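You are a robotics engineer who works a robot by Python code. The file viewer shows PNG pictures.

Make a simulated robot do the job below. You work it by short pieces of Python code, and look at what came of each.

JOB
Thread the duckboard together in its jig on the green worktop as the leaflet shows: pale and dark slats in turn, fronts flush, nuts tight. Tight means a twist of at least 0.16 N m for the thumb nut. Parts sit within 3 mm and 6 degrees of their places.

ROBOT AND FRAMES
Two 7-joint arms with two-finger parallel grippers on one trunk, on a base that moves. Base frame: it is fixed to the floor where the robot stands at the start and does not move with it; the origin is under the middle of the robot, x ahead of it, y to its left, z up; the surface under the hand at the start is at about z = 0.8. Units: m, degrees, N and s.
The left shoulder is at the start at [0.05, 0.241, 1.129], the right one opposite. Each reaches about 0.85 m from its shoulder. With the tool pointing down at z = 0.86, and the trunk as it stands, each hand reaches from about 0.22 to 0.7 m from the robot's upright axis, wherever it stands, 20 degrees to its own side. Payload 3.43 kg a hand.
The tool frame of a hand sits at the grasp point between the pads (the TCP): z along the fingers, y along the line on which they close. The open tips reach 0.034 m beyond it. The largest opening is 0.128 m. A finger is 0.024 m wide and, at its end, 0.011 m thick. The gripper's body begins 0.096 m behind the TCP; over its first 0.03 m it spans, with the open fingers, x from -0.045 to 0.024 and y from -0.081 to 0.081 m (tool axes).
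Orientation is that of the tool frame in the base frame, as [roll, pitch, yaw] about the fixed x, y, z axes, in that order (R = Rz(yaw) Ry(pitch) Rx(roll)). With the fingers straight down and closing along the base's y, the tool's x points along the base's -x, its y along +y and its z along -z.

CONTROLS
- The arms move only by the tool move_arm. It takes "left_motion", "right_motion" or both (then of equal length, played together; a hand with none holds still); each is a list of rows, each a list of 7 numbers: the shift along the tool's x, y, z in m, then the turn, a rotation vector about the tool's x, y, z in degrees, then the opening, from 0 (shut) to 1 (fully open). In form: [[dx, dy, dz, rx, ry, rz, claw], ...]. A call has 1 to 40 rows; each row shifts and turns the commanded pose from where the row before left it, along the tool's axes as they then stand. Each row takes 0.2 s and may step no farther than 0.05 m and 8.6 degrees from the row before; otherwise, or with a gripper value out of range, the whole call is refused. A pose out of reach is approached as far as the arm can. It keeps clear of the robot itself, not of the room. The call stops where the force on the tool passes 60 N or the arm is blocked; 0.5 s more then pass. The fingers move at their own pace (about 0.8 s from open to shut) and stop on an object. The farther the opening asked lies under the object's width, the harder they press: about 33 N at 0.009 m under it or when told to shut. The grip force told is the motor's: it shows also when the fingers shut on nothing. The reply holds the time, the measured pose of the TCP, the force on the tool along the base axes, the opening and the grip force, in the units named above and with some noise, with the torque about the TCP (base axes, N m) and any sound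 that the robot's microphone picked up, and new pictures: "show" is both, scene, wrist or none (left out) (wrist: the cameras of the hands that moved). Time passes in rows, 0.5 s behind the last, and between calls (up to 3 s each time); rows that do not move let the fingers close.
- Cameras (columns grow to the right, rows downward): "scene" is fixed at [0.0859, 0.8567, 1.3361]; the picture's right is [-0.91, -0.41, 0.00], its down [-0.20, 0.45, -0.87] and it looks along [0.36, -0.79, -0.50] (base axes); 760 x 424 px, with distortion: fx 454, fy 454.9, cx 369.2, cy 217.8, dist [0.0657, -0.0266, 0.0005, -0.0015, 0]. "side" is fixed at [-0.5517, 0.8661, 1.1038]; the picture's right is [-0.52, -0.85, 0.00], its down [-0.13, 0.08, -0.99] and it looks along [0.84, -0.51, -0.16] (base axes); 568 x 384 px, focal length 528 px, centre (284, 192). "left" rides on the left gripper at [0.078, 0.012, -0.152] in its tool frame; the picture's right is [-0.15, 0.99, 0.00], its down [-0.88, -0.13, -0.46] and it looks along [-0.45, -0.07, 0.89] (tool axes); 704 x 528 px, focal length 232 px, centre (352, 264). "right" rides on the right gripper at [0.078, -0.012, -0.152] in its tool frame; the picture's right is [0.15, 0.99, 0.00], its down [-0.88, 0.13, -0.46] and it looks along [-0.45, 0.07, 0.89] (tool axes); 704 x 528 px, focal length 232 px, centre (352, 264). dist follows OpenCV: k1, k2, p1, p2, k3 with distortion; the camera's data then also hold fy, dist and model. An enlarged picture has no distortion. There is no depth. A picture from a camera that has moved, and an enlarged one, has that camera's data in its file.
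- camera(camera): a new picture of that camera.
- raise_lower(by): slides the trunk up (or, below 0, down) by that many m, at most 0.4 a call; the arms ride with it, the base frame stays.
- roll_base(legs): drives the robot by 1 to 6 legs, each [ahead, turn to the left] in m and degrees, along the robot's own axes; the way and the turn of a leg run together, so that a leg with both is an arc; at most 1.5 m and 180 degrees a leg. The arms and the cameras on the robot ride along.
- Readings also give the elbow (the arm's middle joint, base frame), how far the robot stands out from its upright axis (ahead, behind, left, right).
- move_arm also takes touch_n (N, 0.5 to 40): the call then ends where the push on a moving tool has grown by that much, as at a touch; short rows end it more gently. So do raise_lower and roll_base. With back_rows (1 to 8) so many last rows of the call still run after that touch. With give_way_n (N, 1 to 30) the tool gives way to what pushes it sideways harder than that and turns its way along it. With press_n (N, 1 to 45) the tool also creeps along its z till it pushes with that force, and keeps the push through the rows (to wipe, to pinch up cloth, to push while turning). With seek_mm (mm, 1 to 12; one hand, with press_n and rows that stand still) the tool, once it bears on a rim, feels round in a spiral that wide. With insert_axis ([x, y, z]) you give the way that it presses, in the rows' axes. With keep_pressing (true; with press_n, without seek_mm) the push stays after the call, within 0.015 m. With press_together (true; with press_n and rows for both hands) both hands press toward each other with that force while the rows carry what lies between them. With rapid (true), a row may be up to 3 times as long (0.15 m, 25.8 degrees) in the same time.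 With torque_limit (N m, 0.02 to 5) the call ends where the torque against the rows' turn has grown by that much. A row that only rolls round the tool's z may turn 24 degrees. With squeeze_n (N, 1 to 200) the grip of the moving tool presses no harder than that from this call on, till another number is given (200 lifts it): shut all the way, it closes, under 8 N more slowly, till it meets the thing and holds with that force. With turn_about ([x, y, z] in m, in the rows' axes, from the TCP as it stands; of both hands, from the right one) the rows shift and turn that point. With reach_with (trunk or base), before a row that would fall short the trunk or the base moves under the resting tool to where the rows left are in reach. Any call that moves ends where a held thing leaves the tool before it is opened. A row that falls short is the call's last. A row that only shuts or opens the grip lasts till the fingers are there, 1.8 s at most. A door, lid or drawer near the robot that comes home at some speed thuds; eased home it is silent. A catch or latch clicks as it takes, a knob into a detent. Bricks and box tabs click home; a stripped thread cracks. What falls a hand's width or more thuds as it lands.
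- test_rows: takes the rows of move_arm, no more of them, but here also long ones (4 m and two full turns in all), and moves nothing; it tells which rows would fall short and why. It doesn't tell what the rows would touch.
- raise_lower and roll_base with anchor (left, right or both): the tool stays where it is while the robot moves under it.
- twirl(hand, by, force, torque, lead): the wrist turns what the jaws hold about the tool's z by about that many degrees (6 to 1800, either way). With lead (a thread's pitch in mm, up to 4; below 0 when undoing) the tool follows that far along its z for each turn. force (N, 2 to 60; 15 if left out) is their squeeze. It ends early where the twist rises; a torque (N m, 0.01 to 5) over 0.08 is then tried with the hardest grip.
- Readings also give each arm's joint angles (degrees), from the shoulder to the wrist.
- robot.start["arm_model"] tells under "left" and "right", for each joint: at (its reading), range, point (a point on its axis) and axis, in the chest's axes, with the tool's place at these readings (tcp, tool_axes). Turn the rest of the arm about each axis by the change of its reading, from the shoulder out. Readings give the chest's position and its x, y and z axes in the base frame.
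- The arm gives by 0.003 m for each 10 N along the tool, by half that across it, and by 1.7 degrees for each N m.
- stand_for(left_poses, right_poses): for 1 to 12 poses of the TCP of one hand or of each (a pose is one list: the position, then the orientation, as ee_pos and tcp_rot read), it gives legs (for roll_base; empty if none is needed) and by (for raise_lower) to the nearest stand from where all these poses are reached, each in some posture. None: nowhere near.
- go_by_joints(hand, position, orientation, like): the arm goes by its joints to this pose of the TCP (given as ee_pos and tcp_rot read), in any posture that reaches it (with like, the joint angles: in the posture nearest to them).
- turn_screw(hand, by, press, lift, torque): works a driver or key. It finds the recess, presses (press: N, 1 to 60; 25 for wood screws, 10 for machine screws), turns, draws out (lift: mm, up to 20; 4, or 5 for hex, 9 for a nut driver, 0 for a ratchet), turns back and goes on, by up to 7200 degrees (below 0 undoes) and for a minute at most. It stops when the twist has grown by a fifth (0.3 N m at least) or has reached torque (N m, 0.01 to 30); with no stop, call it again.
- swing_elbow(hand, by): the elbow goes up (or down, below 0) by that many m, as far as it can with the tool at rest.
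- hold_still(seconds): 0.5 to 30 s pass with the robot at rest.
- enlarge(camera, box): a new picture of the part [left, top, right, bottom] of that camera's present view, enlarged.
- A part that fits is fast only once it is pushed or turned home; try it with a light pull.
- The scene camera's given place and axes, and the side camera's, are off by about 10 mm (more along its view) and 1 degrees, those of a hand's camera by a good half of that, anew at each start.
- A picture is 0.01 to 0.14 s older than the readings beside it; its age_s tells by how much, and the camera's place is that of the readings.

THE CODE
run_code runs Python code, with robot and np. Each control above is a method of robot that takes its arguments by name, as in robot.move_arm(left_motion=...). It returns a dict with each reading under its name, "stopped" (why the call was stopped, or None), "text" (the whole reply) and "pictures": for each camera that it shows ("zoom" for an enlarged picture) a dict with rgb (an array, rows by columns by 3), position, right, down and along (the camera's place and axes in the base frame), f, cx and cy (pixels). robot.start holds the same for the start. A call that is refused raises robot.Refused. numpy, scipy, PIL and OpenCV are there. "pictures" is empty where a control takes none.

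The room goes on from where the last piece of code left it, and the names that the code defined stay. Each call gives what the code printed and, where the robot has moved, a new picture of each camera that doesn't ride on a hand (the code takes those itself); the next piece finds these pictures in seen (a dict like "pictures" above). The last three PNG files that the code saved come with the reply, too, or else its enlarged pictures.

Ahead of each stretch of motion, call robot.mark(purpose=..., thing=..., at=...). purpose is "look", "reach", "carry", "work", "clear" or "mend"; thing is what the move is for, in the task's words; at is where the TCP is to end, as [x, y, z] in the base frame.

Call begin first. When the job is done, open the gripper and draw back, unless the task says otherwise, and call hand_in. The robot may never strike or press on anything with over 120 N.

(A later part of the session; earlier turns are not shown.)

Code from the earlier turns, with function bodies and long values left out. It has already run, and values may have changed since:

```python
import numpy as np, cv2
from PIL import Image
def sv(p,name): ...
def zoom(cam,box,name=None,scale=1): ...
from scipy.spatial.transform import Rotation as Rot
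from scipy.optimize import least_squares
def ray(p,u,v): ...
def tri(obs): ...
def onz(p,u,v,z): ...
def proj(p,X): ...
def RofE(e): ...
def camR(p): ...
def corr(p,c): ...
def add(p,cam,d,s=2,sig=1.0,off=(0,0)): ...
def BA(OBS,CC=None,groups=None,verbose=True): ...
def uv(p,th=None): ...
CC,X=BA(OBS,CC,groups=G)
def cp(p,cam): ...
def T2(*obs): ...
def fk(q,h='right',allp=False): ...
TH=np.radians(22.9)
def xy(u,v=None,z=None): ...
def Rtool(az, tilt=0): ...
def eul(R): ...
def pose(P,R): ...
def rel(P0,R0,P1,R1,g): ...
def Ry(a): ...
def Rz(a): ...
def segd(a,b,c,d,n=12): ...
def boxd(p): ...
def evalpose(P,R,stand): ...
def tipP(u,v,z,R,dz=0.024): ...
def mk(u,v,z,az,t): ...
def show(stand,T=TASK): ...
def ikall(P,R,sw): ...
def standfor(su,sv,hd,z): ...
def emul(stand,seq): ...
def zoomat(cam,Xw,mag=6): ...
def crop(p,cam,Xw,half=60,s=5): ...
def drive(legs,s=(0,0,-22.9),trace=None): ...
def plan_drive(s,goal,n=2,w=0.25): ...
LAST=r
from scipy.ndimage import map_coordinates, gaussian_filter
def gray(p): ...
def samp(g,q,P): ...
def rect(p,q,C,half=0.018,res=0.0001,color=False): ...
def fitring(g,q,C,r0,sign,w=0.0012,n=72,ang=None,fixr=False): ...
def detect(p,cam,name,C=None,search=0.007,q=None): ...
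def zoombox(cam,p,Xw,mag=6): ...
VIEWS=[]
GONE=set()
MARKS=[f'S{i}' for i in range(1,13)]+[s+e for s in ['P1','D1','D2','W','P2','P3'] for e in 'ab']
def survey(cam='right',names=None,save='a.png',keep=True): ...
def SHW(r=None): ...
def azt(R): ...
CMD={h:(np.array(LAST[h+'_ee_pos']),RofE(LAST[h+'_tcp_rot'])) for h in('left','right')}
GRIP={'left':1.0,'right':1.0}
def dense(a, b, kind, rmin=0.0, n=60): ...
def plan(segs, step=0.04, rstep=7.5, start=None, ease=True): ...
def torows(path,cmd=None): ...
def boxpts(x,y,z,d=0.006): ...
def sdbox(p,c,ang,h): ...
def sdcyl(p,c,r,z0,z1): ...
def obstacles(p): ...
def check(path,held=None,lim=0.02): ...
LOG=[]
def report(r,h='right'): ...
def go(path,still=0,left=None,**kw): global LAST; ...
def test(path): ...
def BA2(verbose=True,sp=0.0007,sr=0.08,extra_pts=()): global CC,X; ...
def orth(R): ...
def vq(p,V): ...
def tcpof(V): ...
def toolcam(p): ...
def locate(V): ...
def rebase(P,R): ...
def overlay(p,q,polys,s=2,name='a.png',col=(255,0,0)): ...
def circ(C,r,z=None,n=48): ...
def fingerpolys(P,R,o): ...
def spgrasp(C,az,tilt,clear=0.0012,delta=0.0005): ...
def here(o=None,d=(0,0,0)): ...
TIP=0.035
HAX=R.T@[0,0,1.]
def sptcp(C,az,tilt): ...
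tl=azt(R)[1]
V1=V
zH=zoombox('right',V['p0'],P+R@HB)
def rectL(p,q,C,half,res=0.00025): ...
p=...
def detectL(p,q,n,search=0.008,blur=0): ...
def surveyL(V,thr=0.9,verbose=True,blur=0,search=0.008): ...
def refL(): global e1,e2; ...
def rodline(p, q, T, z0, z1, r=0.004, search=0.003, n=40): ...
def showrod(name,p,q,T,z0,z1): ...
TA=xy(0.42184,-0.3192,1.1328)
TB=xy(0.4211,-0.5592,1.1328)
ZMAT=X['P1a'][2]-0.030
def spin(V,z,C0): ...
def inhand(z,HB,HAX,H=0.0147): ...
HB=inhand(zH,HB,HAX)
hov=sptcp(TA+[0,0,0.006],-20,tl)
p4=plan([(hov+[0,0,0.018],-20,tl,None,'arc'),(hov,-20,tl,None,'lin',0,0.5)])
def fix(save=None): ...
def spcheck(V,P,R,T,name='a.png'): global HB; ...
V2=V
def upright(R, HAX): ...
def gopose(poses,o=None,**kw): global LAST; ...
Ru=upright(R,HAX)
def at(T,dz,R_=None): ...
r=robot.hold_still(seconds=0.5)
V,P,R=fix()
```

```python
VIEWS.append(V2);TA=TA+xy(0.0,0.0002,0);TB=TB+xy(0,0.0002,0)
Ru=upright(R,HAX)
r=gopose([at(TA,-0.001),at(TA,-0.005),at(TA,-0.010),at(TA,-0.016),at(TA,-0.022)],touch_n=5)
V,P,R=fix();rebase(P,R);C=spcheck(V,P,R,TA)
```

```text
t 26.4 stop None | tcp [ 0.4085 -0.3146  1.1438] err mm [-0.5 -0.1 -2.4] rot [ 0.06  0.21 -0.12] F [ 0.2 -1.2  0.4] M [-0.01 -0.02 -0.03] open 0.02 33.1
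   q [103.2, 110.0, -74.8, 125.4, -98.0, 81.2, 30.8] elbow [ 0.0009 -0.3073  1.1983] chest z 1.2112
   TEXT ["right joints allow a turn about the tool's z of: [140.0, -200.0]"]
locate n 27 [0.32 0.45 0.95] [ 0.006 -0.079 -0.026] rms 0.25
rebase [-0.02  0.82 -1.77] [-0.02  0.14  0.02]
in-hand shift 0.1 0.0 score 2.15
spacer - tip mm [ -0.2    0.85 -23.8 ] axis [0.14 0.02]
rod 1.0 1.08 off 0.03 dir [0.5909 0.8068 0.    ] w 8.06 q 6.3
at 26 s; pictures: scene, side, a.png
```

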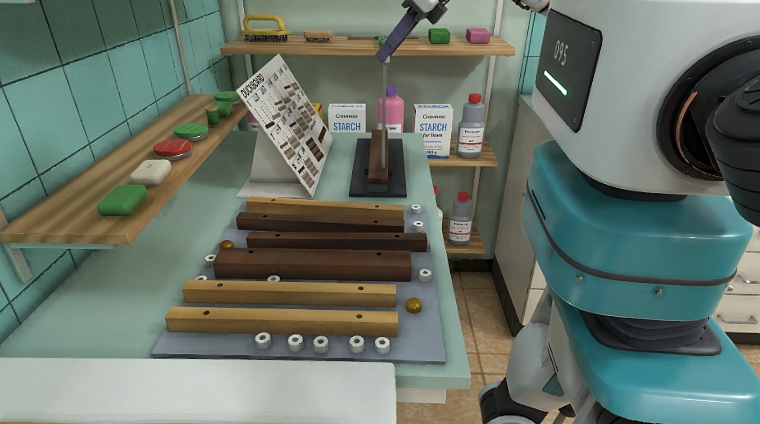

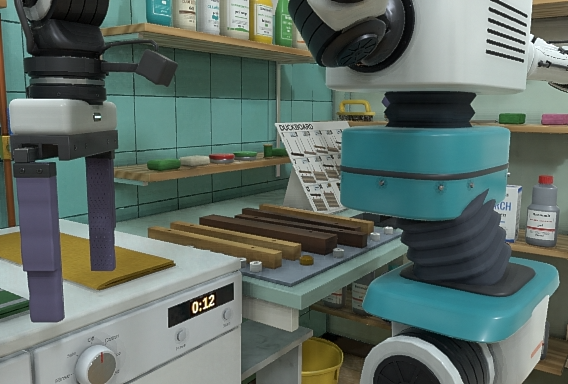

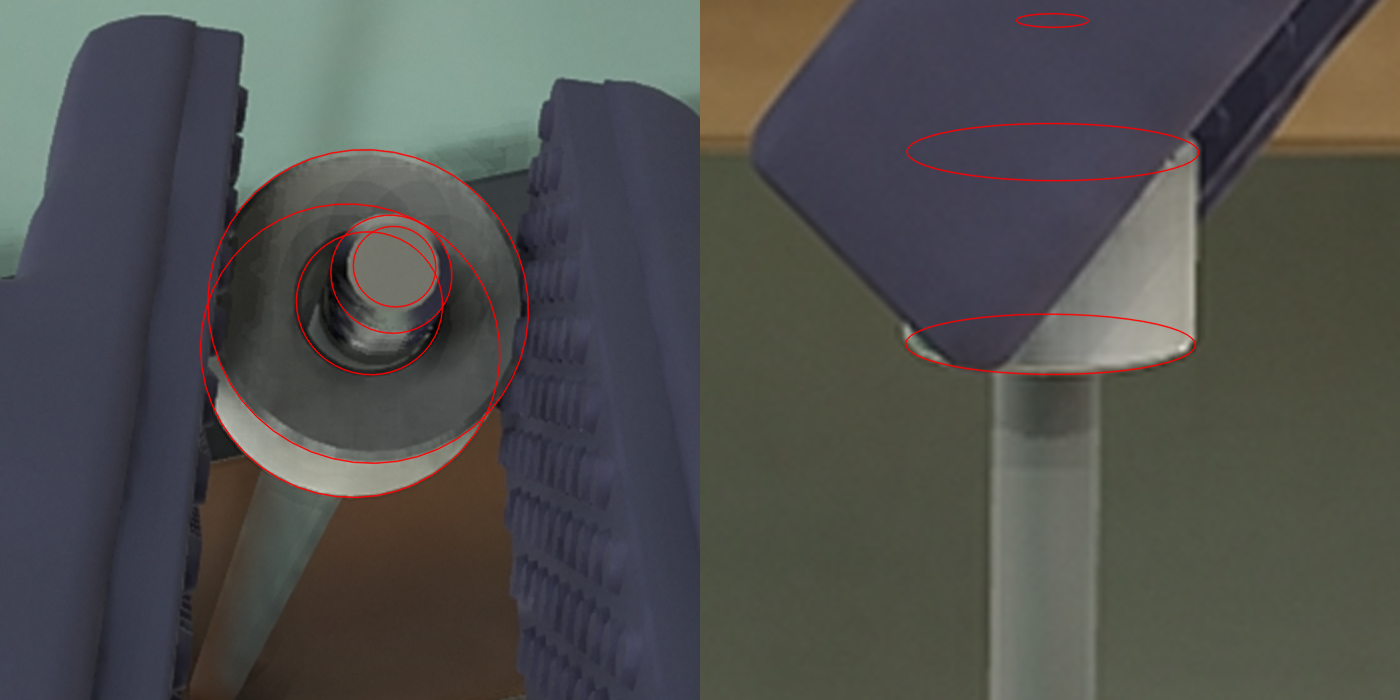

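```python
def line(z0,z1,step=0.025):
    n=int(np.ceil(abs(z1-z0)/step+0.9));w=np.ones(n)
    if n>2: w[0]=0.55;w[-1]=0.5
    return z0+(z1-z0)*np.cumsum(w)/w.sum()
ZSEAT=0.8472
z0=(P+R@HB)[2]-TA[2]
poses=[at(TA,z) for z in line(z0,ZSEAT+0.010-TA[2],0.02)]
pth=np.array([np.r_[p_,azt(r_),0.022] for p_,r_ in poses]);check(pth);test(pth)
r=gopose(poses,give_way_n=2)
V,P,R=fix();rebase(P,R);C=spcheck(V,P,R,np.r_[TA[:2],ZSEAT]);sv(V['p0'],'b.png')
```

```text
rows 14 near: {'rA': (6.9, 0), 'stack': (12.0, 13), 'jig': (12.0, 13)}
every row is in reach
t 29.6 stop None | tcp [ 0.4094 -0.3132  0.8931] err mm [0.3 1.4 0.5] rot [-0.05 -0.29 -0.05] F [-1.  -1.4 -0.4] M [-0.02 -0.   -0.03] open 0.02 33.0
   q [90.5, 110.0, -119.7, 123.7, -143.6, 37.0, 57.6] elbow [-0.0012 -0.3045  1.201 ] chest z 1.2113
   TEXT ["right joints allow a turn about the tool's z of: [160.0, -260.0]"]
locate n 9 [ 0.94  1.99 -0.59] [ 0.048 -0.085  0.131] rms 0.46
rebase [0.52 1.18 0.18] [-0.06 -0.36 -0.03]
in-hand shift -0.1 0.0 score 2.43
spacer - tip mm [ 0.84  1.1  10.27] axis [-0.36  0.06]
at 30 s; pictures: scene, side, a.png, b.png
```

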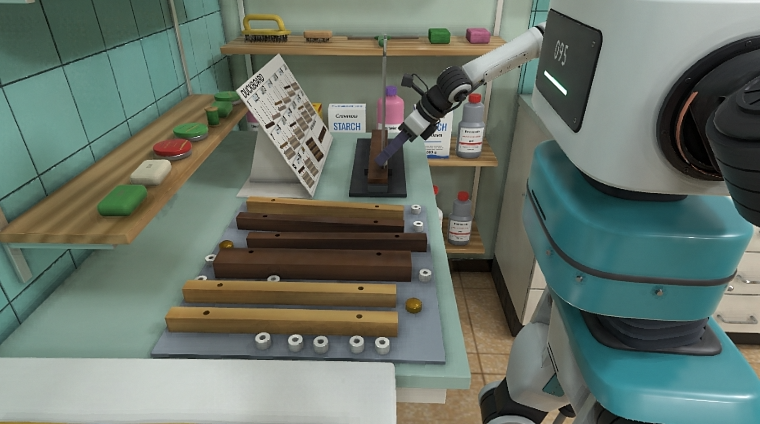

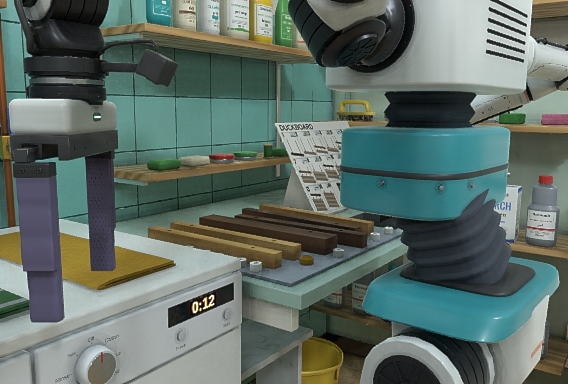

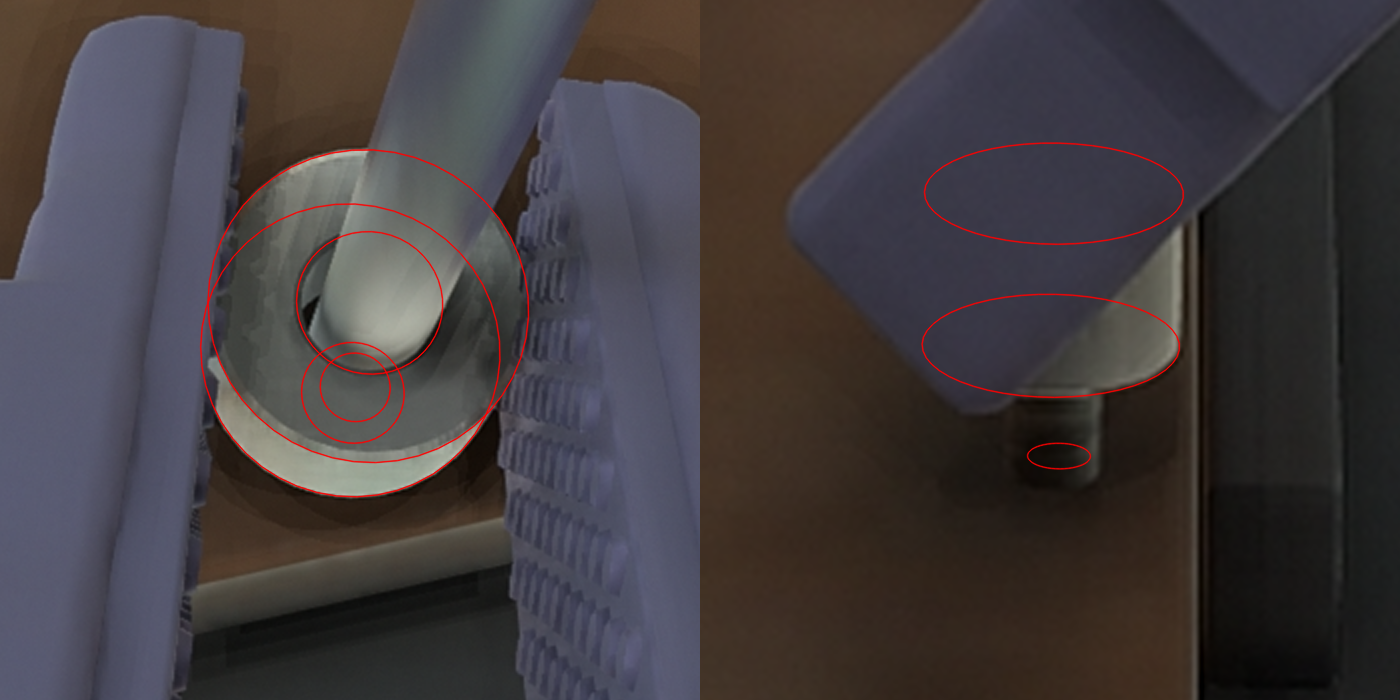

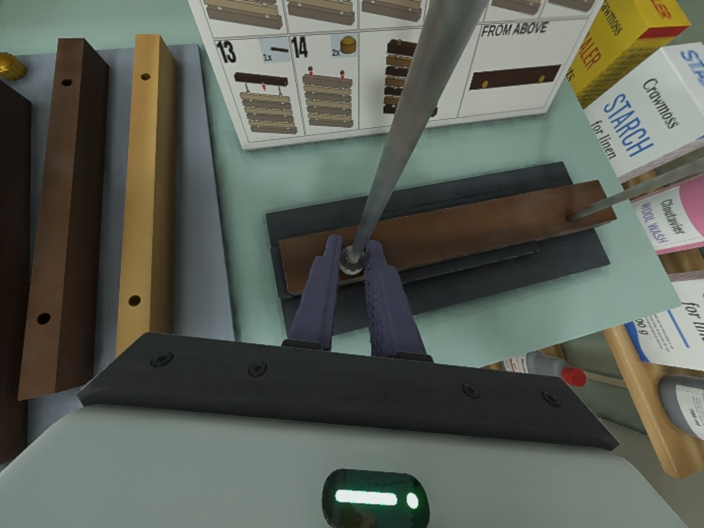

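```python
P,R=CMD['right'];dn=lambda d,R_=None:(P+[0,0,-d],R if R_ is None else R_)
r=gopose([dn(0.005),dn(0.009),dn(0.011),dn(0.013)],touch_n=3)
V,P,R=fix();rebase(P,R);C=spcheck(V,P,R,np.r_[TA[:2],ZSEAT]);print(C)
```

```text
t 30.8 stop stopped in row 3 (right hand): the force on the tool changed by as much as was asked; the commanded pose now lies on the row's line, as far along as the tool got | tcp [ 0.4095 -0.3119  0.8873] err mm [-0.1  1.5  7.5] rot [ 0.05  0.16 -0.03] F [-1.7 -0.5 -0.2] M [-0.01  0.07 -0.03] open 0.02 32.4
   q [90.5, 109.2, -120.9, 122.9, -144.8, 36.2, 58.8] elbow [ 0.0041 -0.3083  1.2004] chest z 1.2113
   TEXT ["right joints allow a turn about the tool's z of: [160.0, -260.0]", "stopped in row 3 (right hand): the force on the tool changed by as much as was asked; the commanded pose now lies on the row's line, as far along as the tool got"]
locate n 9 [-0.11  0.64 -0.86] [-0.064 -0.071  0.035] rms 0.43
rebase [ 0.36 -0.41  6.6 ] [0.09 0.11 0.03]
in-hand shift 0.0 -0.1 score 2.41
spacer - tip mm [1.16 0.85 3.83] axis [-0.25 -0.03]
[ 0.5135 -0.1285  0.851 ]
at 31 s; pictures: scene, side, a.png
```

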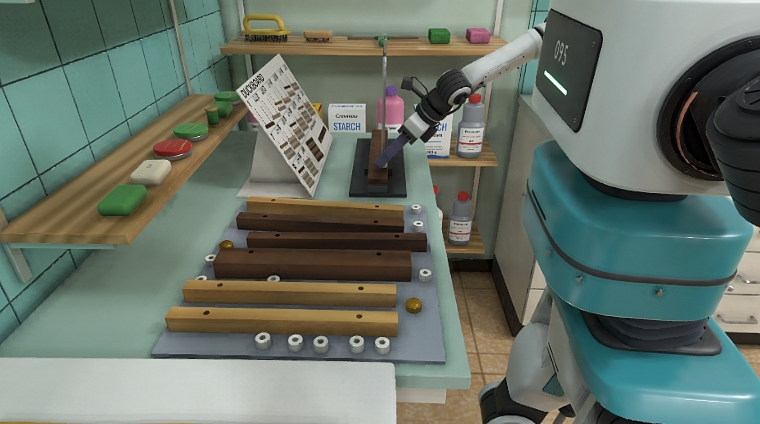

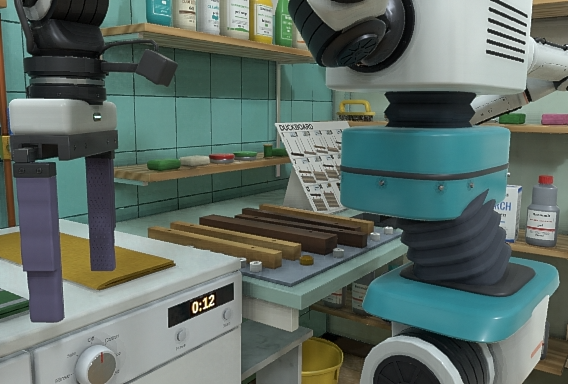

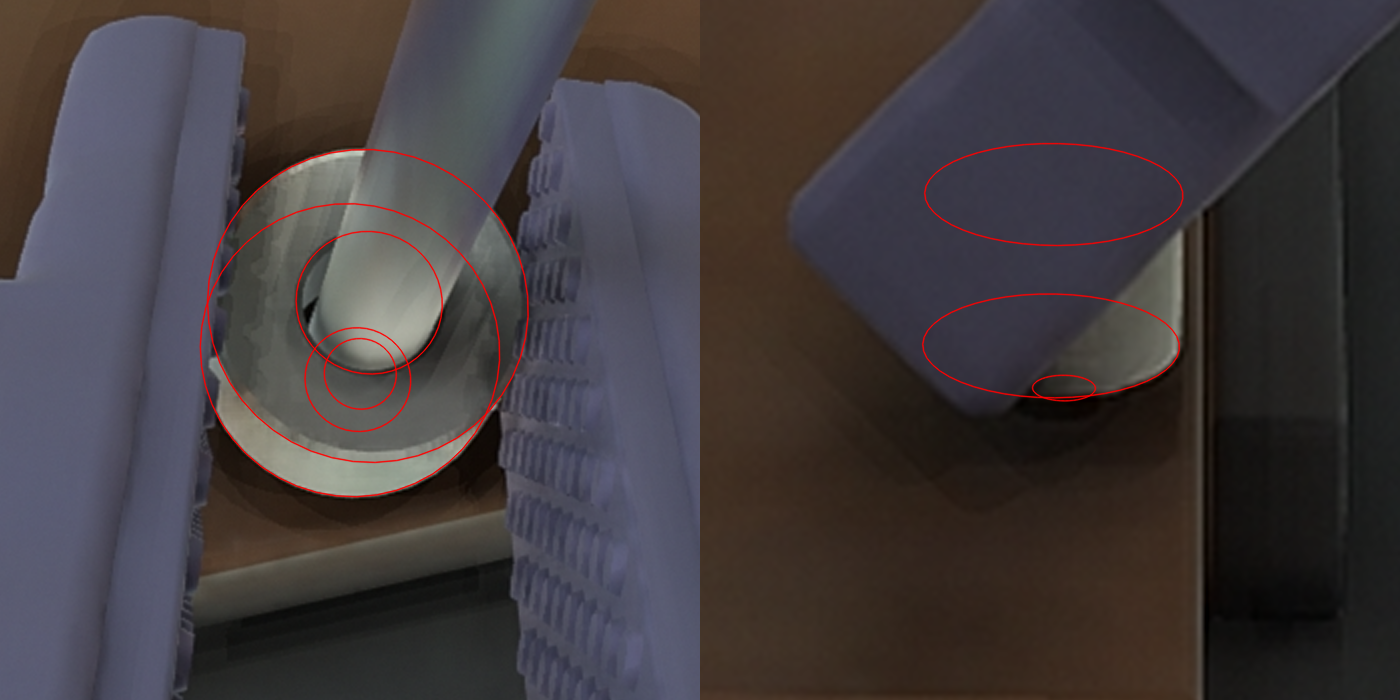

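```python
def hdir(az): a=np.radians(az)+TH;return np.array([np.cos(a),np.sin(a),0])
def prepose(n,az,tilt,up=0.022):
    g=spgrasp(np.r_[X[n][:2],ZMAT],az,tilt);return g,g+[0,0,up]
Pd,Rd=at(np.r_[TA[:2],ZSEAT],0.0004,upright(R,HAX));az0,t0=azt(Rd)
g,pre=prepose('S3',90,40)
p5=plan([(Pd-hdir(az0)*0.04+[0,0,0.04],az0,t0,0.034,'lin'),(xy(0.40,-0.17,0.93),25,40,0.032,'arc'),(pre+[0,0,0.025],90,40,0.031,'arc',0.26),(pre,90,40,0.031,'lin',0,0.6)],start=(Pd,az0,t0,0.034));check(p5)
test(np.vstack([np.r_[Pd,az0,t0,0.034],p5]))
print(np.array([np.r_[uv(w),w[3:5],np.linalg.norm(w[:3]-0.236*Rtool(w[3],w[4])[:,2]-SHW())] for w in p5]))
```

```text
rows 19 near: {'rA': (11.6, 1), 'stack': (15.9, 0), 'jig': (15.9, 0), 'W': (5.4, 17), 'S3': (7.7, 18)}
every row is in reach
[[  0.3962  -0.3099   0.8966 -20.3189  39.612    0.3128]
 [  0.3782  -0.2984   0.9184 -18.8614  39.6244   0.2889]
 [  0.3823  -0.2802   0.9241 -12.9456  39.6751   0.2839]
 [  0.3907  -0.2595   0.9252  -5.7537  39.7367   0.2842]
 [  0.3967  -0.2384   0.9264   1.4382  39.7983   0.2845]
 [  0.4004  -0.2172   0.9275   8.6301  39.8598   0.2849]
 [  0.4016  -0.1961   0.9286  15.8221  39.9214   0.2852]
 [  0.4014  -0.1748   0.9293  23.014   39.9783   0.2856]
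 [  0.4052  -0.1482   0.9268  30.2061  40.       0.2861]
 [  0.41    -0.1179   0.9223  37.3983  40.       0.2869]
 [  0.4113  -0.0877   0.9179  44.5905  40.       0.2873]
 [  0.409   -0.0578   0.9135  51.7827  40.       0.2872]
 [  0.4032  -0.0287   0.909   58.975   40.       0.2866]
 [  0.394   -0.0007   0.9046  66.1672  40.       0.2854]
 [  0.3815   0.0256   0.9001  73.3594  40.       0.2838]
 [  0.3661   0.05     0.8957  80.5516  40.       0.2817]
 [  0.3496   0.0706   0.89    87.2734  40.       0.2805]
 [  0.3425   0.0784   0.874   89.9864  40.       0.2873]
 [  0.3425   0.0785   0.8649  90.      40.       0.2924]]
at 31 s; pictures: scene, side
```

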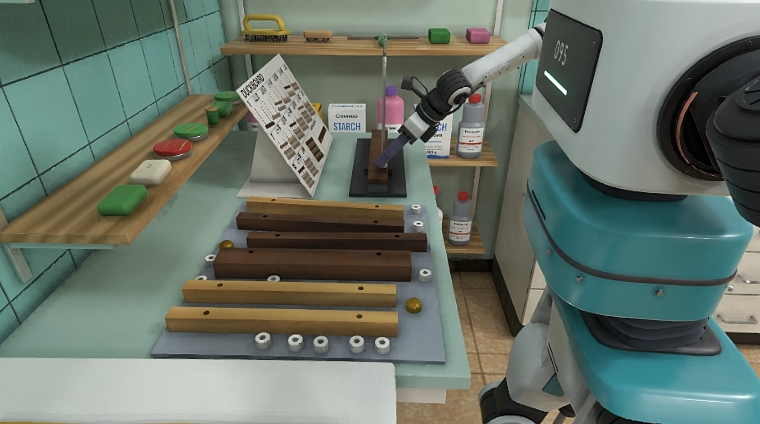

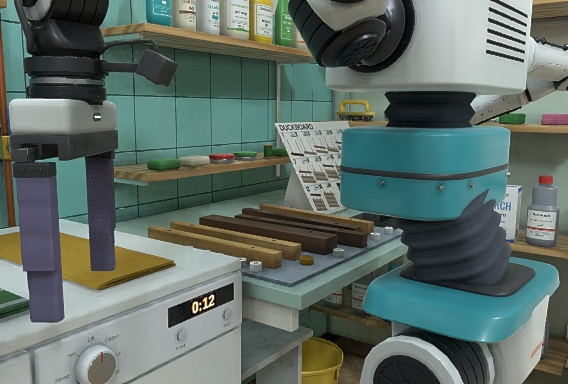

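```python
def mk_(purpose,thing,P): robot.mark(purpose=purpose,thing=thing,at=[round(float(a),4) for a in P])
g,pre=prepose('S3',80,40,0.028)
back=Pd-hdir(az0)*0.035+[0,0,0.035]
pb=plan([(back,az0,t0,0.034,'lin')],start=(Pd,az0,t0,0.034),step=0.03)
p5=plan([(xy(0.40,-0.17,0.93),25,40,0.032,'arc'),(pre+[0,0,0.02],80,40,0.030,'arc',0.26),(pre,80,40,0.030,'lin',0,0.6)],start=(back,az0,t0,0.034));check(p5)
check(np.array([np.r_[pre,80,40,0.030],np.r_[g,80,40,0.030]]))
txt=robot.test_rows(right_motion=torows(np.vstack([np.r_[Pd,az0,t0,0.034],pb,p5]))[0])['text'];print(txt)
assert txt=='every row is in reach'
r=gopose([(Pd,Rd)])
mk_('clear','spacer',back)
r=go(np.vstack([np.r_[Pd,az0,t0,0.034],pb]))
mk_('reach','spacer',g)
r=go(p5)
def fixmat(names=None):
    V=dict(cam='right',p0=robot.camera(camera='right')['pictures']['right'],obs=[])
    for n in MARKS:
        if n in GONE or (n[0]!='S' and n[:-1] in GONE): continue
        p=zoombox('right',V['p0'],X[n])
        if p is None: continue
        d=detect(p,'right',n,search=0.005)
        if (d['sc']>0.6 and d['ok']>0.6 and d['dd']<0.0003 if n[0]=='S' else d['sc']>0.7 and d['ok']>0.85 and 0.0046<d['r']<0.005): V['obs'].append((p,*proj(d['q'],d['C']),n))
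    surveyL(V,0.93,False,search=0.005)
    print([o[3] for o in V['obs']]);P,R=locate(V);return V,P,R
V,P,R=fixmat();rebase(P,R);sv(V['p0'],'a.png')
ps=robot.camera(camera='scene')['pictures']['scene'];sv(zoombox('scene',ps,X['rA']),'b.png')
```

```text
rows 16 near: {'rA': (7.4, 1), 'W': (7.0, 15), 'S3': (12.8, 15)}
rows 2 near: {'S3': (4.0, 1), 'W': (6.2, 1), 'mat': (1.2, 1)}
every row is in reach
t 31.6 stop None | tcp [ 0.4093 -0.3131  0.883 ] err mm [0.4 1.6 0. ] rot [0.17 0.06 0.31] F [-0.5 -0.5 -0.9] M [-0.03  0.    0.  ] open 0.02 33.0
   q [90.2, 108.9, -121.0, 122.4, -144.6, 35.5, 58.5] elbow [ 0.0048 -0.3093  1.1998] chest z 1.2112
   TEXT ["right joints allow a turn about the tool's z of: [160.0, -260.0]"]
t 32.7 stop None | tcp [ 0.3766 -0.3024  0.9171] err mm [ 0.5  0.1 -0.9] rot [0.26 0.02 0.31] F [-0.2  0.1  0.4] M [ 0.02  0.01 -0.02] open 0.0341 0.1
   q [86.1, 118.3, -113.0, 130.8, -138.3, 38.2, 51.1] elbow [-0.0429 -0.2879  1.213 ] chest z 1.2112
   TEXT ["right joints allow a turn about the tool's z of: [160.0, -260.0]"]
t 36.3 stop None | tcp [0.3377 0.0794 0.873 ] err mm [-2.3  0.7  2.1] rot [ 0.2  -0.03  0.3 ] F [-0.3  0.1 -0.1] M [-0.02  0.01  0.01] open 0.0308 0.1
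   q [62.9, 75.0, -101.1, 136.5, -104.0, 33.2, -29.0] elbow [ 0.1712 -0.315   1.1625] chest z 1.2109
   TEXT ["right joints allow a turn about the tool's z of: [200.0, -140.0]"]
['S3', 'S6', 'S7', 'S9', 'S10', 'D2b', 'Wa', 'Wb', 'P2a', 'P2b', 'P3a']
locate n 11 [ 0.57 -0.94 -0.28] [-0.007 -0.001  0.141] rms 0.57
rebase [-1.48 -0.09  1.87] [ 0.24 -0.08  0.35]
at 36 s; pictures: scene, side, a.png, b.png
```

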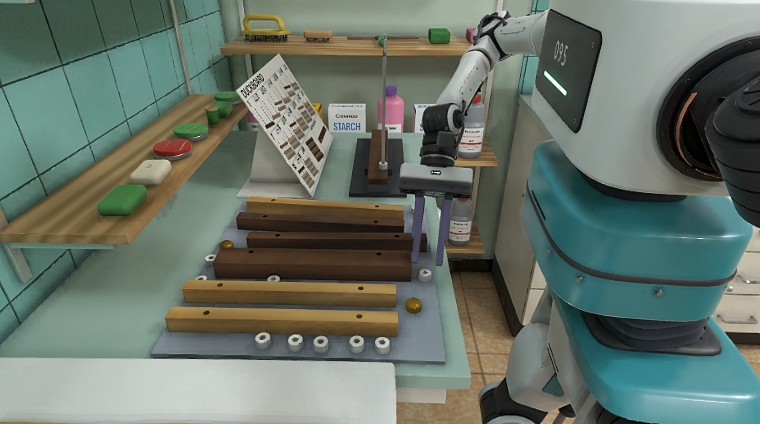

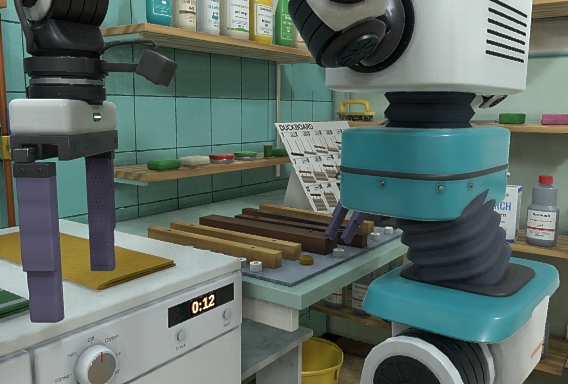

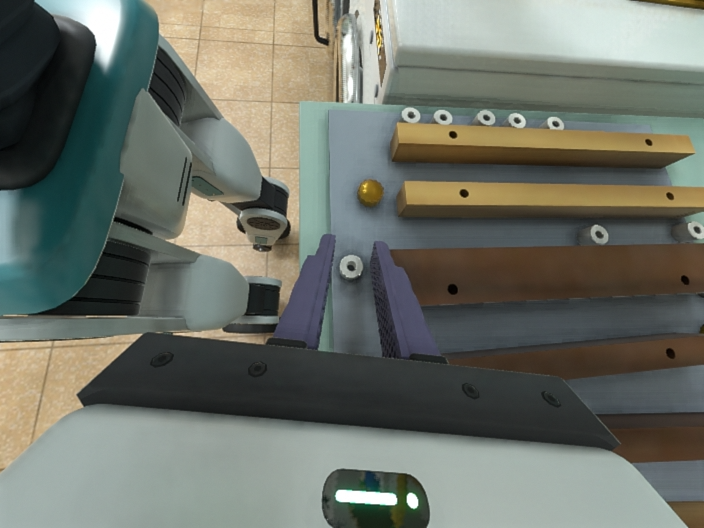

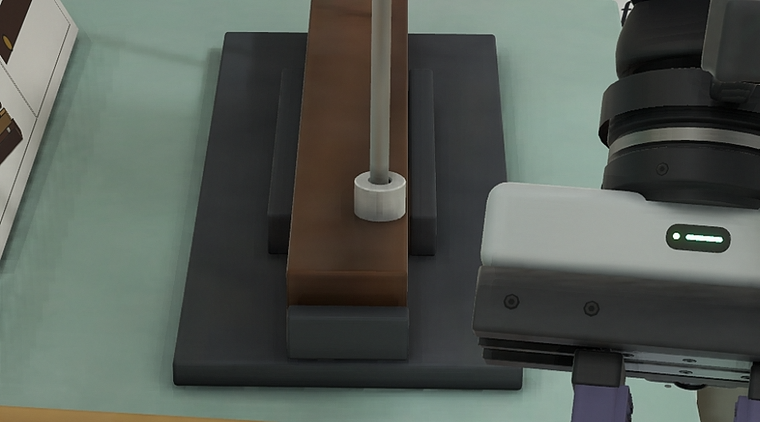

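```python
def grab_spacer(n,az,tilt,o=0.030,clear=0.0014):
    global HB,HAX,tl
    g=spgrasp(np.r_[X[n][:2],ZMAT],az,tilt,clear=clear);R_=Rtool(az,tilt);P=CMD['right'][0];h=P[2]-g[2]
    r=gopose([(g+[0,0,h*0.6],R_),(g+[0,0,h*0.2],R_),(g,R_),(g,R_),(g,R_)],o=[o,o,o,o,0])
    GONE.add(n)
    V,P,R=fixmat();rebase(P,R)
    z=zoombox('right',V['p0'],X[n]);d=detect(z,'right',n,q=vq(z,V),search=0.004)
    print('moved by',np.round(uv(d['C']-X[n])*1000,2),'ok',d['ok'],'corner over mat',round(((P+R@[-0.012,0,TIP])[2]-ZMAT)*1000,1))
    HB=R.T@(np.r_[d['C'][:2],ZMAT]-P);HAX=R.T@[0,0,1.];tl=azt(R)[1];HB=inhand(z,HB,HAX);print('HB',HB)
    C=P+R@HB;overlay(z,vq(z,V),[circ(C,.011,C[2]+0.0005),circ(C,.011,C[2]+0.0145),circ(C,.005,C[2]+0.015)],1,'a.png')
def tocarry(T,az1,rmin=0.29,via=None,lift=0.04,dz=0.006):
    P,R=CMD['right'];az0=azt(R)[0];hov=sptcp(T+[0,0,dz],az1,tl)
    via=via or [(sptcp(xy(0.41,-0.19,1.165),5,tl),5,tl,None,'arc',rmin)]
    p=plan([(P+[0,0,lift],az0,tl,None,'lin')]+via+[(hov+[0,0,0.02],az1,tl,None,'arc'),(hov,az1,tl,None,'lin',0,0.4)])
    check(p);txt=robot.test_rows(right_motion=torows(p)[0])['text'];print(txt)
    d=[np.linalg.norm(w[:3]-0.236*Rtool(w[3],w[4])[:,2]-SHW()) for w in p];print('reach',round(min(d),3),round(max(d),3))
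    return p,txt=='every row is in reach'
grab_spacer('S3',80,40)
pc,ok=tocarry(TB,-35)
```

```text
t 37.9 stop None | tcp [0.3391 0.0801 0.8428] err mm [-1.   1.4 -0.3] rot [ 0.05  0.3  -0.14] F [-0.3 -0.3  0.9] M [-0.   -0.03 -0.01] open 0.0209 33.1
   q [59.4, 72.0, -102.2, 132.2, -107.2, 30.3, -28.7] elbow [ 0.1848 -0.3088  1.1474] chest z 1.2109
   TEXT ["right joints allow a turn about the tool's z of: [200.0, -160.0]"]
['S5', 'S6', 'S7', 'S10', 'Wa', 'P2a', 'P3a', 'P3b']
locate n 8 [ 0.88 -0.22  0.39] [0.1   0.026 0.032] rms 9.87
rebase [1.24 0.54 0.08] [ 0.13  0.35 -0.06]
moved by [0.72 0.18 0.  ] ok 0.7777777777777778 corner over mat 1.5
in-hand shift 0.3 0.0 score 2.17
HB [-0.0132 -0.0002  0.036 ]
rows 25 near: {'W': (5.2, 1), 'rB': (10.2, 24)}
every row is in reach
reach 0.26 0.506
at 38 s; pictures: scene, side, a.png
```

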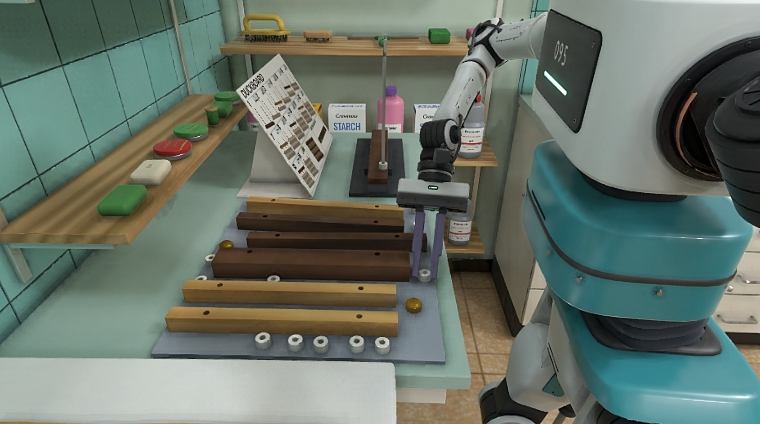

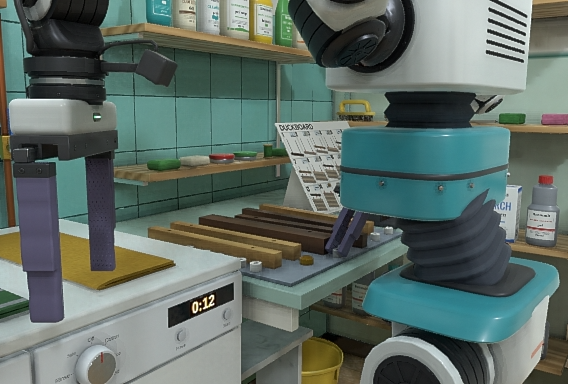

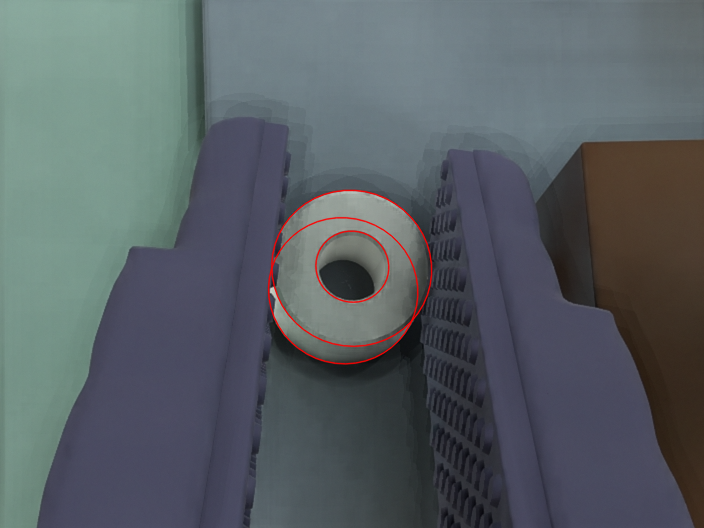

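```python
_loc0=locate
def locate(V):
    def solve():
        def res(c):
            V['c']=c;e=[c[:3]/0.0009,c[3:]/np.radians(0.1)]
            for p,u,v,n in V['obs']:
                dist=np.linalg.norm(X[n]-p['position'])
                e.append((proj(vq(p,V),X[n])-[u,v])/np.hypot(0.35,p['f']*(0.00015 if n[0] in 'Sr' else 0.00005)/dist))
            return np.concatenate(e)
        s=least_squares(res,np.zeros(6),x_scale=0.001,loss='soft_l1',f_scale=1.5);V['c']=s.x;return s
    while True:
        s=solve();e=np.linalg.norm(s.fun[6:].reshape(-1,2),axis=1)
        if len(e)==0 or e.max()<3: break
        print('drop',V['obs'][e.argmax()][3],round(e.max(),1));V['obs'].pop(e.argmax())
    print('locate n',len(e),np.round(uv(s.x[:3])*1000,2),np.round(uv(np.degrees(s.x[3:])),3),'rms',round(float(np.sqrt((e**2).mean())),2) if len(e) else None)
    return tcpof(V)
V,P,R=fixmat();rebase(P,R);print(R.T@(np.r_[(P+R@HB)[:2],ZMAT]-P))
pc,ok=tocarry(TB,-35,lift=0.05)
assert ok
mk_('carry','spacer',sptcp(np.r_[TB[:2],ZSEAT],-35,tl))
r=go(pc)
V,P,R=fix();rebase(P,R);C=spcheck(V,P,R,TB);sv(V['p0'],'b.png')
```

```text
['S5', 'S6', 'S7', 'S8', 'S10', 'Wa', 'P2a', 'P3a', 'P3b']
drop Wa 39.9
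locate n 8 [1.07 0.02 0.32] [0.037 0.007 0.023] rms 0.64
rebase [ 0.19  0.24 -0.07] [-0.06 -0.02 -0.01]
[-0.0131 -0.0002  0.0359]
rows 25 near: {'W': (7.2, 1), 'rB': (10.2, 24)}
every row is in reach
reach 0.256 0.506
t 43.3 stop None | tcp [ 0.4076 -0.5525  1.1749] err mm [-2.6 -0.8  0.1] rot [0.1  0.01 0.16] F [-0.5  0.1 -0.2] M [-0.03  0.   -0.01] open 0.0202 32.8
   q [84.1, 99.2, -56.8, 76.3, -100.5, 77.0, 6.3] elbow [ 0.057  -0.3209  1.2246] chest z 1.2091
   TEXT ["right joints allow a turn about the tool's z of: [160.0, -180.0]"]
locate n 19 [0.42 0.54 0.58] [-0.001 -0.129 -0.009] rms 0.69
rebase [-2.93 -0.24  0.41] [ 0.02 -0.05  0.1 ]
in-hand shift 0.1 0.0 score 2.58
spacer - tip mm [-2.97 -0.16  6.42] axis [0.16 0.29]
rod 1.0 1.08 off 0.03 dir [0.7315 0.6818 0.    ] w 8.1 q 5.0
at 43 s; pictures: scene, side, a.png, b.png
```

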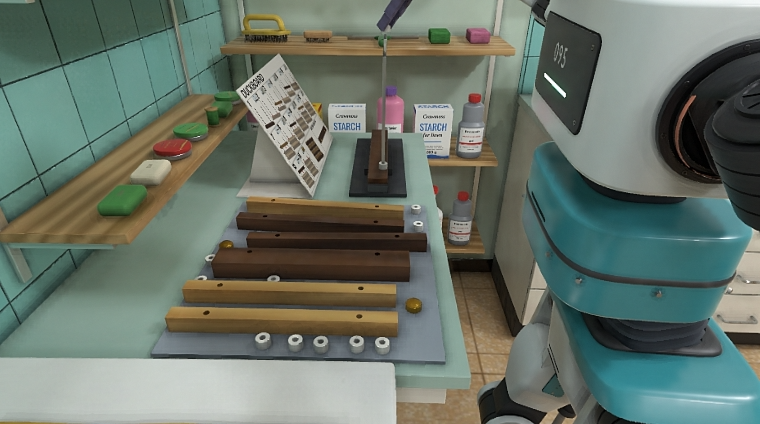

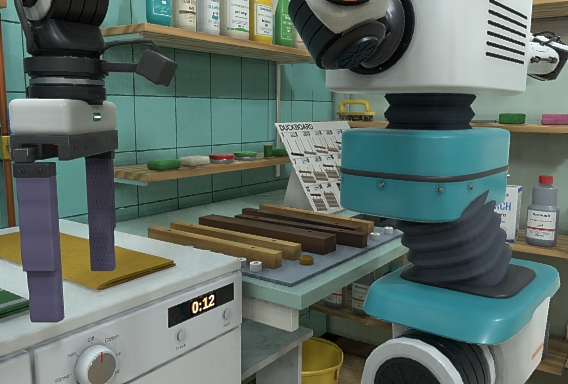

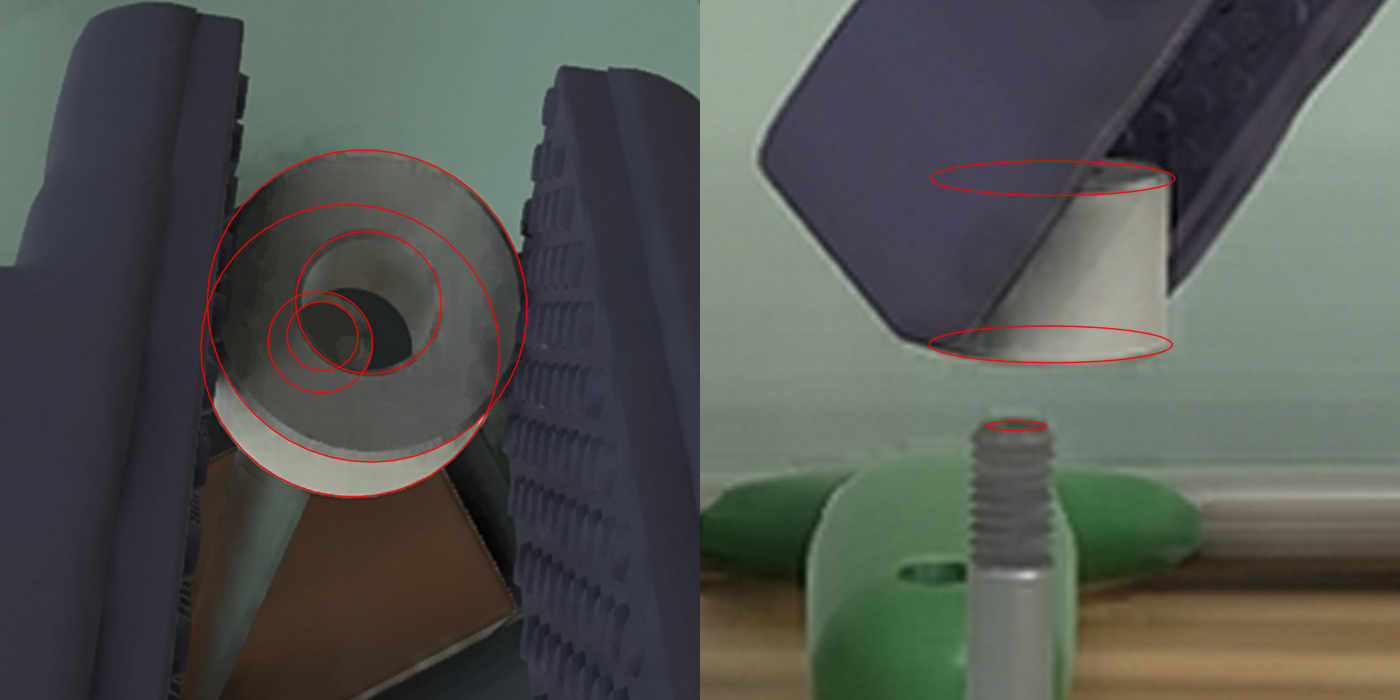

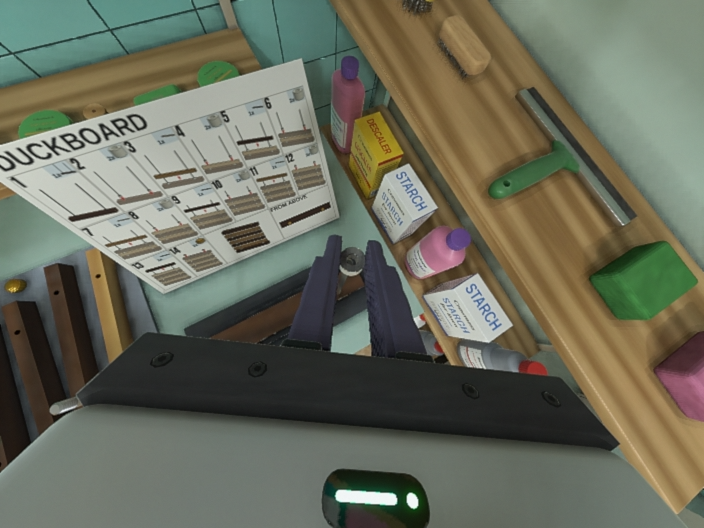

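```python
def recheck(cam='scene',V=None,update=True,thr=0.0009):
    V=V or dict(cam=cam,p0=robot.camera(camera=cam)['pictures'][cam]);out={}
    for n in MARKS:
        if n in GONE or (n[0]!='S' and n[:-1] in GONE): continue
        p=zoombox(V['cam'],V['p0'],X[n])
        if p is None: continue
        d=detect(p,V['cam'],n,q=vq(p,V),search=0.008)
        good=d['sc']>0.6 and d['ok']>0.6 and d['dd']<0.0007 if n[0]=='S' else d['sc']>0.7 and d['ok']>0.8 and 0.0045<d['r']<0.0051
        if good:
            out[n]=np.round(uv(d['C']-X[n])[:2]*1000,1).tolist()
            if update and np.linalg.norm(d['C']-X[n])>thr: print('MOVED',n,out[n]);X[n]=d['C']
    print(out)
recheck()
ps=robot.camera(camera='scene')['pictures']['scene'];z=zoombox('scene',ps,X['Wa']);q=cp(z,'scene');sv(z,'a.png')
```

```text
MOVED Wa [2.7, 0.1]
MOVED Wb [2.7, -0.6]
{'S1': [-0.0, 0.0], 'S2': [0.1, 0.1], 'S5': [0.0, -0.0], 'S6': [0.0, -0.0], 'S7': [0.0, 0.1], 'S8': [0.1, -0.0], 'S9': [0.0, 0.1], 'S10': [0.1, -0.1], 'P1a': [0.0, 0.1], 'P1b': [-0.0, 0.0], 'D1a': [-0.0, 0.0], 'D2a': [0.0, -0.1], 'D2b': [0.0, -0.0], 'Wa': [2.7, 0.1], 'Wb': [2.7, -0.6], 'P2a': [-0.1, 0.0], 'P2b': [-0.0, 0.0], 'P3a': [-0.0, -0.1], 'P3b': [-0.0, 0.1]}
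at 43 s; pictures: a.png
```

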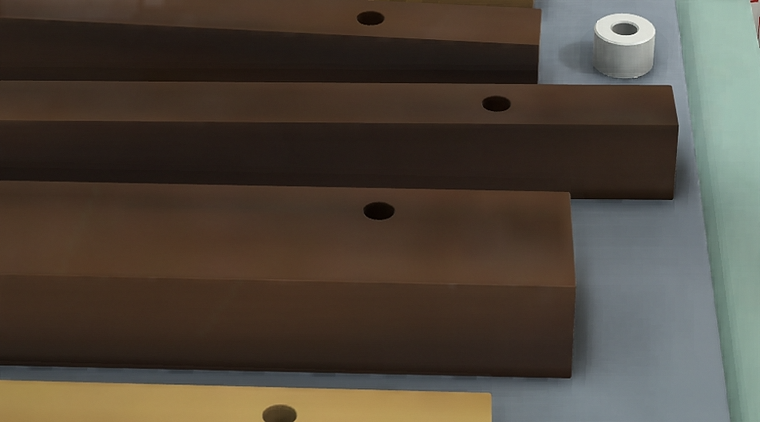

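```python
zt=X['Wa'][2]
for u,v in((570,193),(575,286)): print('W',uv(onz(q,u+.5,v+.5,zt)-X['Wa'])*1000)
for u,v in((672,86),(678,124)): print('D2',uv(onz(q,u+.5,v+.5,X['D2a'][2])-X['D2a'])*1000)
tiles=[]
for s in ['P1','D1','D2','W','P2','P3']:
    a,b=X[s+'a'],X[s+'b'];e=(b-a)/np.linalg.norm(b-a);m=np.array([-e[1],e[0],0]);row=[]
    for C,sg in((a,-1),(b,1)):
        z=zoombox('right',V['p0'],C) if False else zoombox('scene',ps,C+sg*e*0.02);qq=cp(z,'scene')
        t=np.arange(-0.02,0.07,0.0002);w=np.arange(-0.02,0.04,0.0002)
        Pp=C+sg*t[None,:,None]*e+w[:,None,None]*m
        im=np.ascontiguousarray(np.stack([samp(z['rgb'][...,i].astype(np.float32),qq,Pp) for i in range(3)],-1).astype(np.uint8))
        for ww in(-0.011,0.011,0.034): cv2.line(im,(0,int((ww+0.02)/0.0002)),(30,int((ww+0.02)/0.0002)),(0,255,0),1)
        for tt in(0.05,0.055,0.06): cv2.line(im,(int((tt+0.02)/0.0002),80),(int((tt+0.02)/0.0002),120),(0,255,0),1)
        row.append(im)
    tiles.append(np.vstack(row))
Image.fromarray(np.vstack([np.hstack(tiles[:3]),np.hstack(tiles[3:])])).save('a.png')
```

```text
W [-60.2549 -11.0914   0.    ]
W [-59.517   38.2017   0.    ]
D2 [-59.8225 -12.5595   0.    ]
D2 [-59.967   11.1229   0.    ]
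at 43 s; pictures: a.png
```

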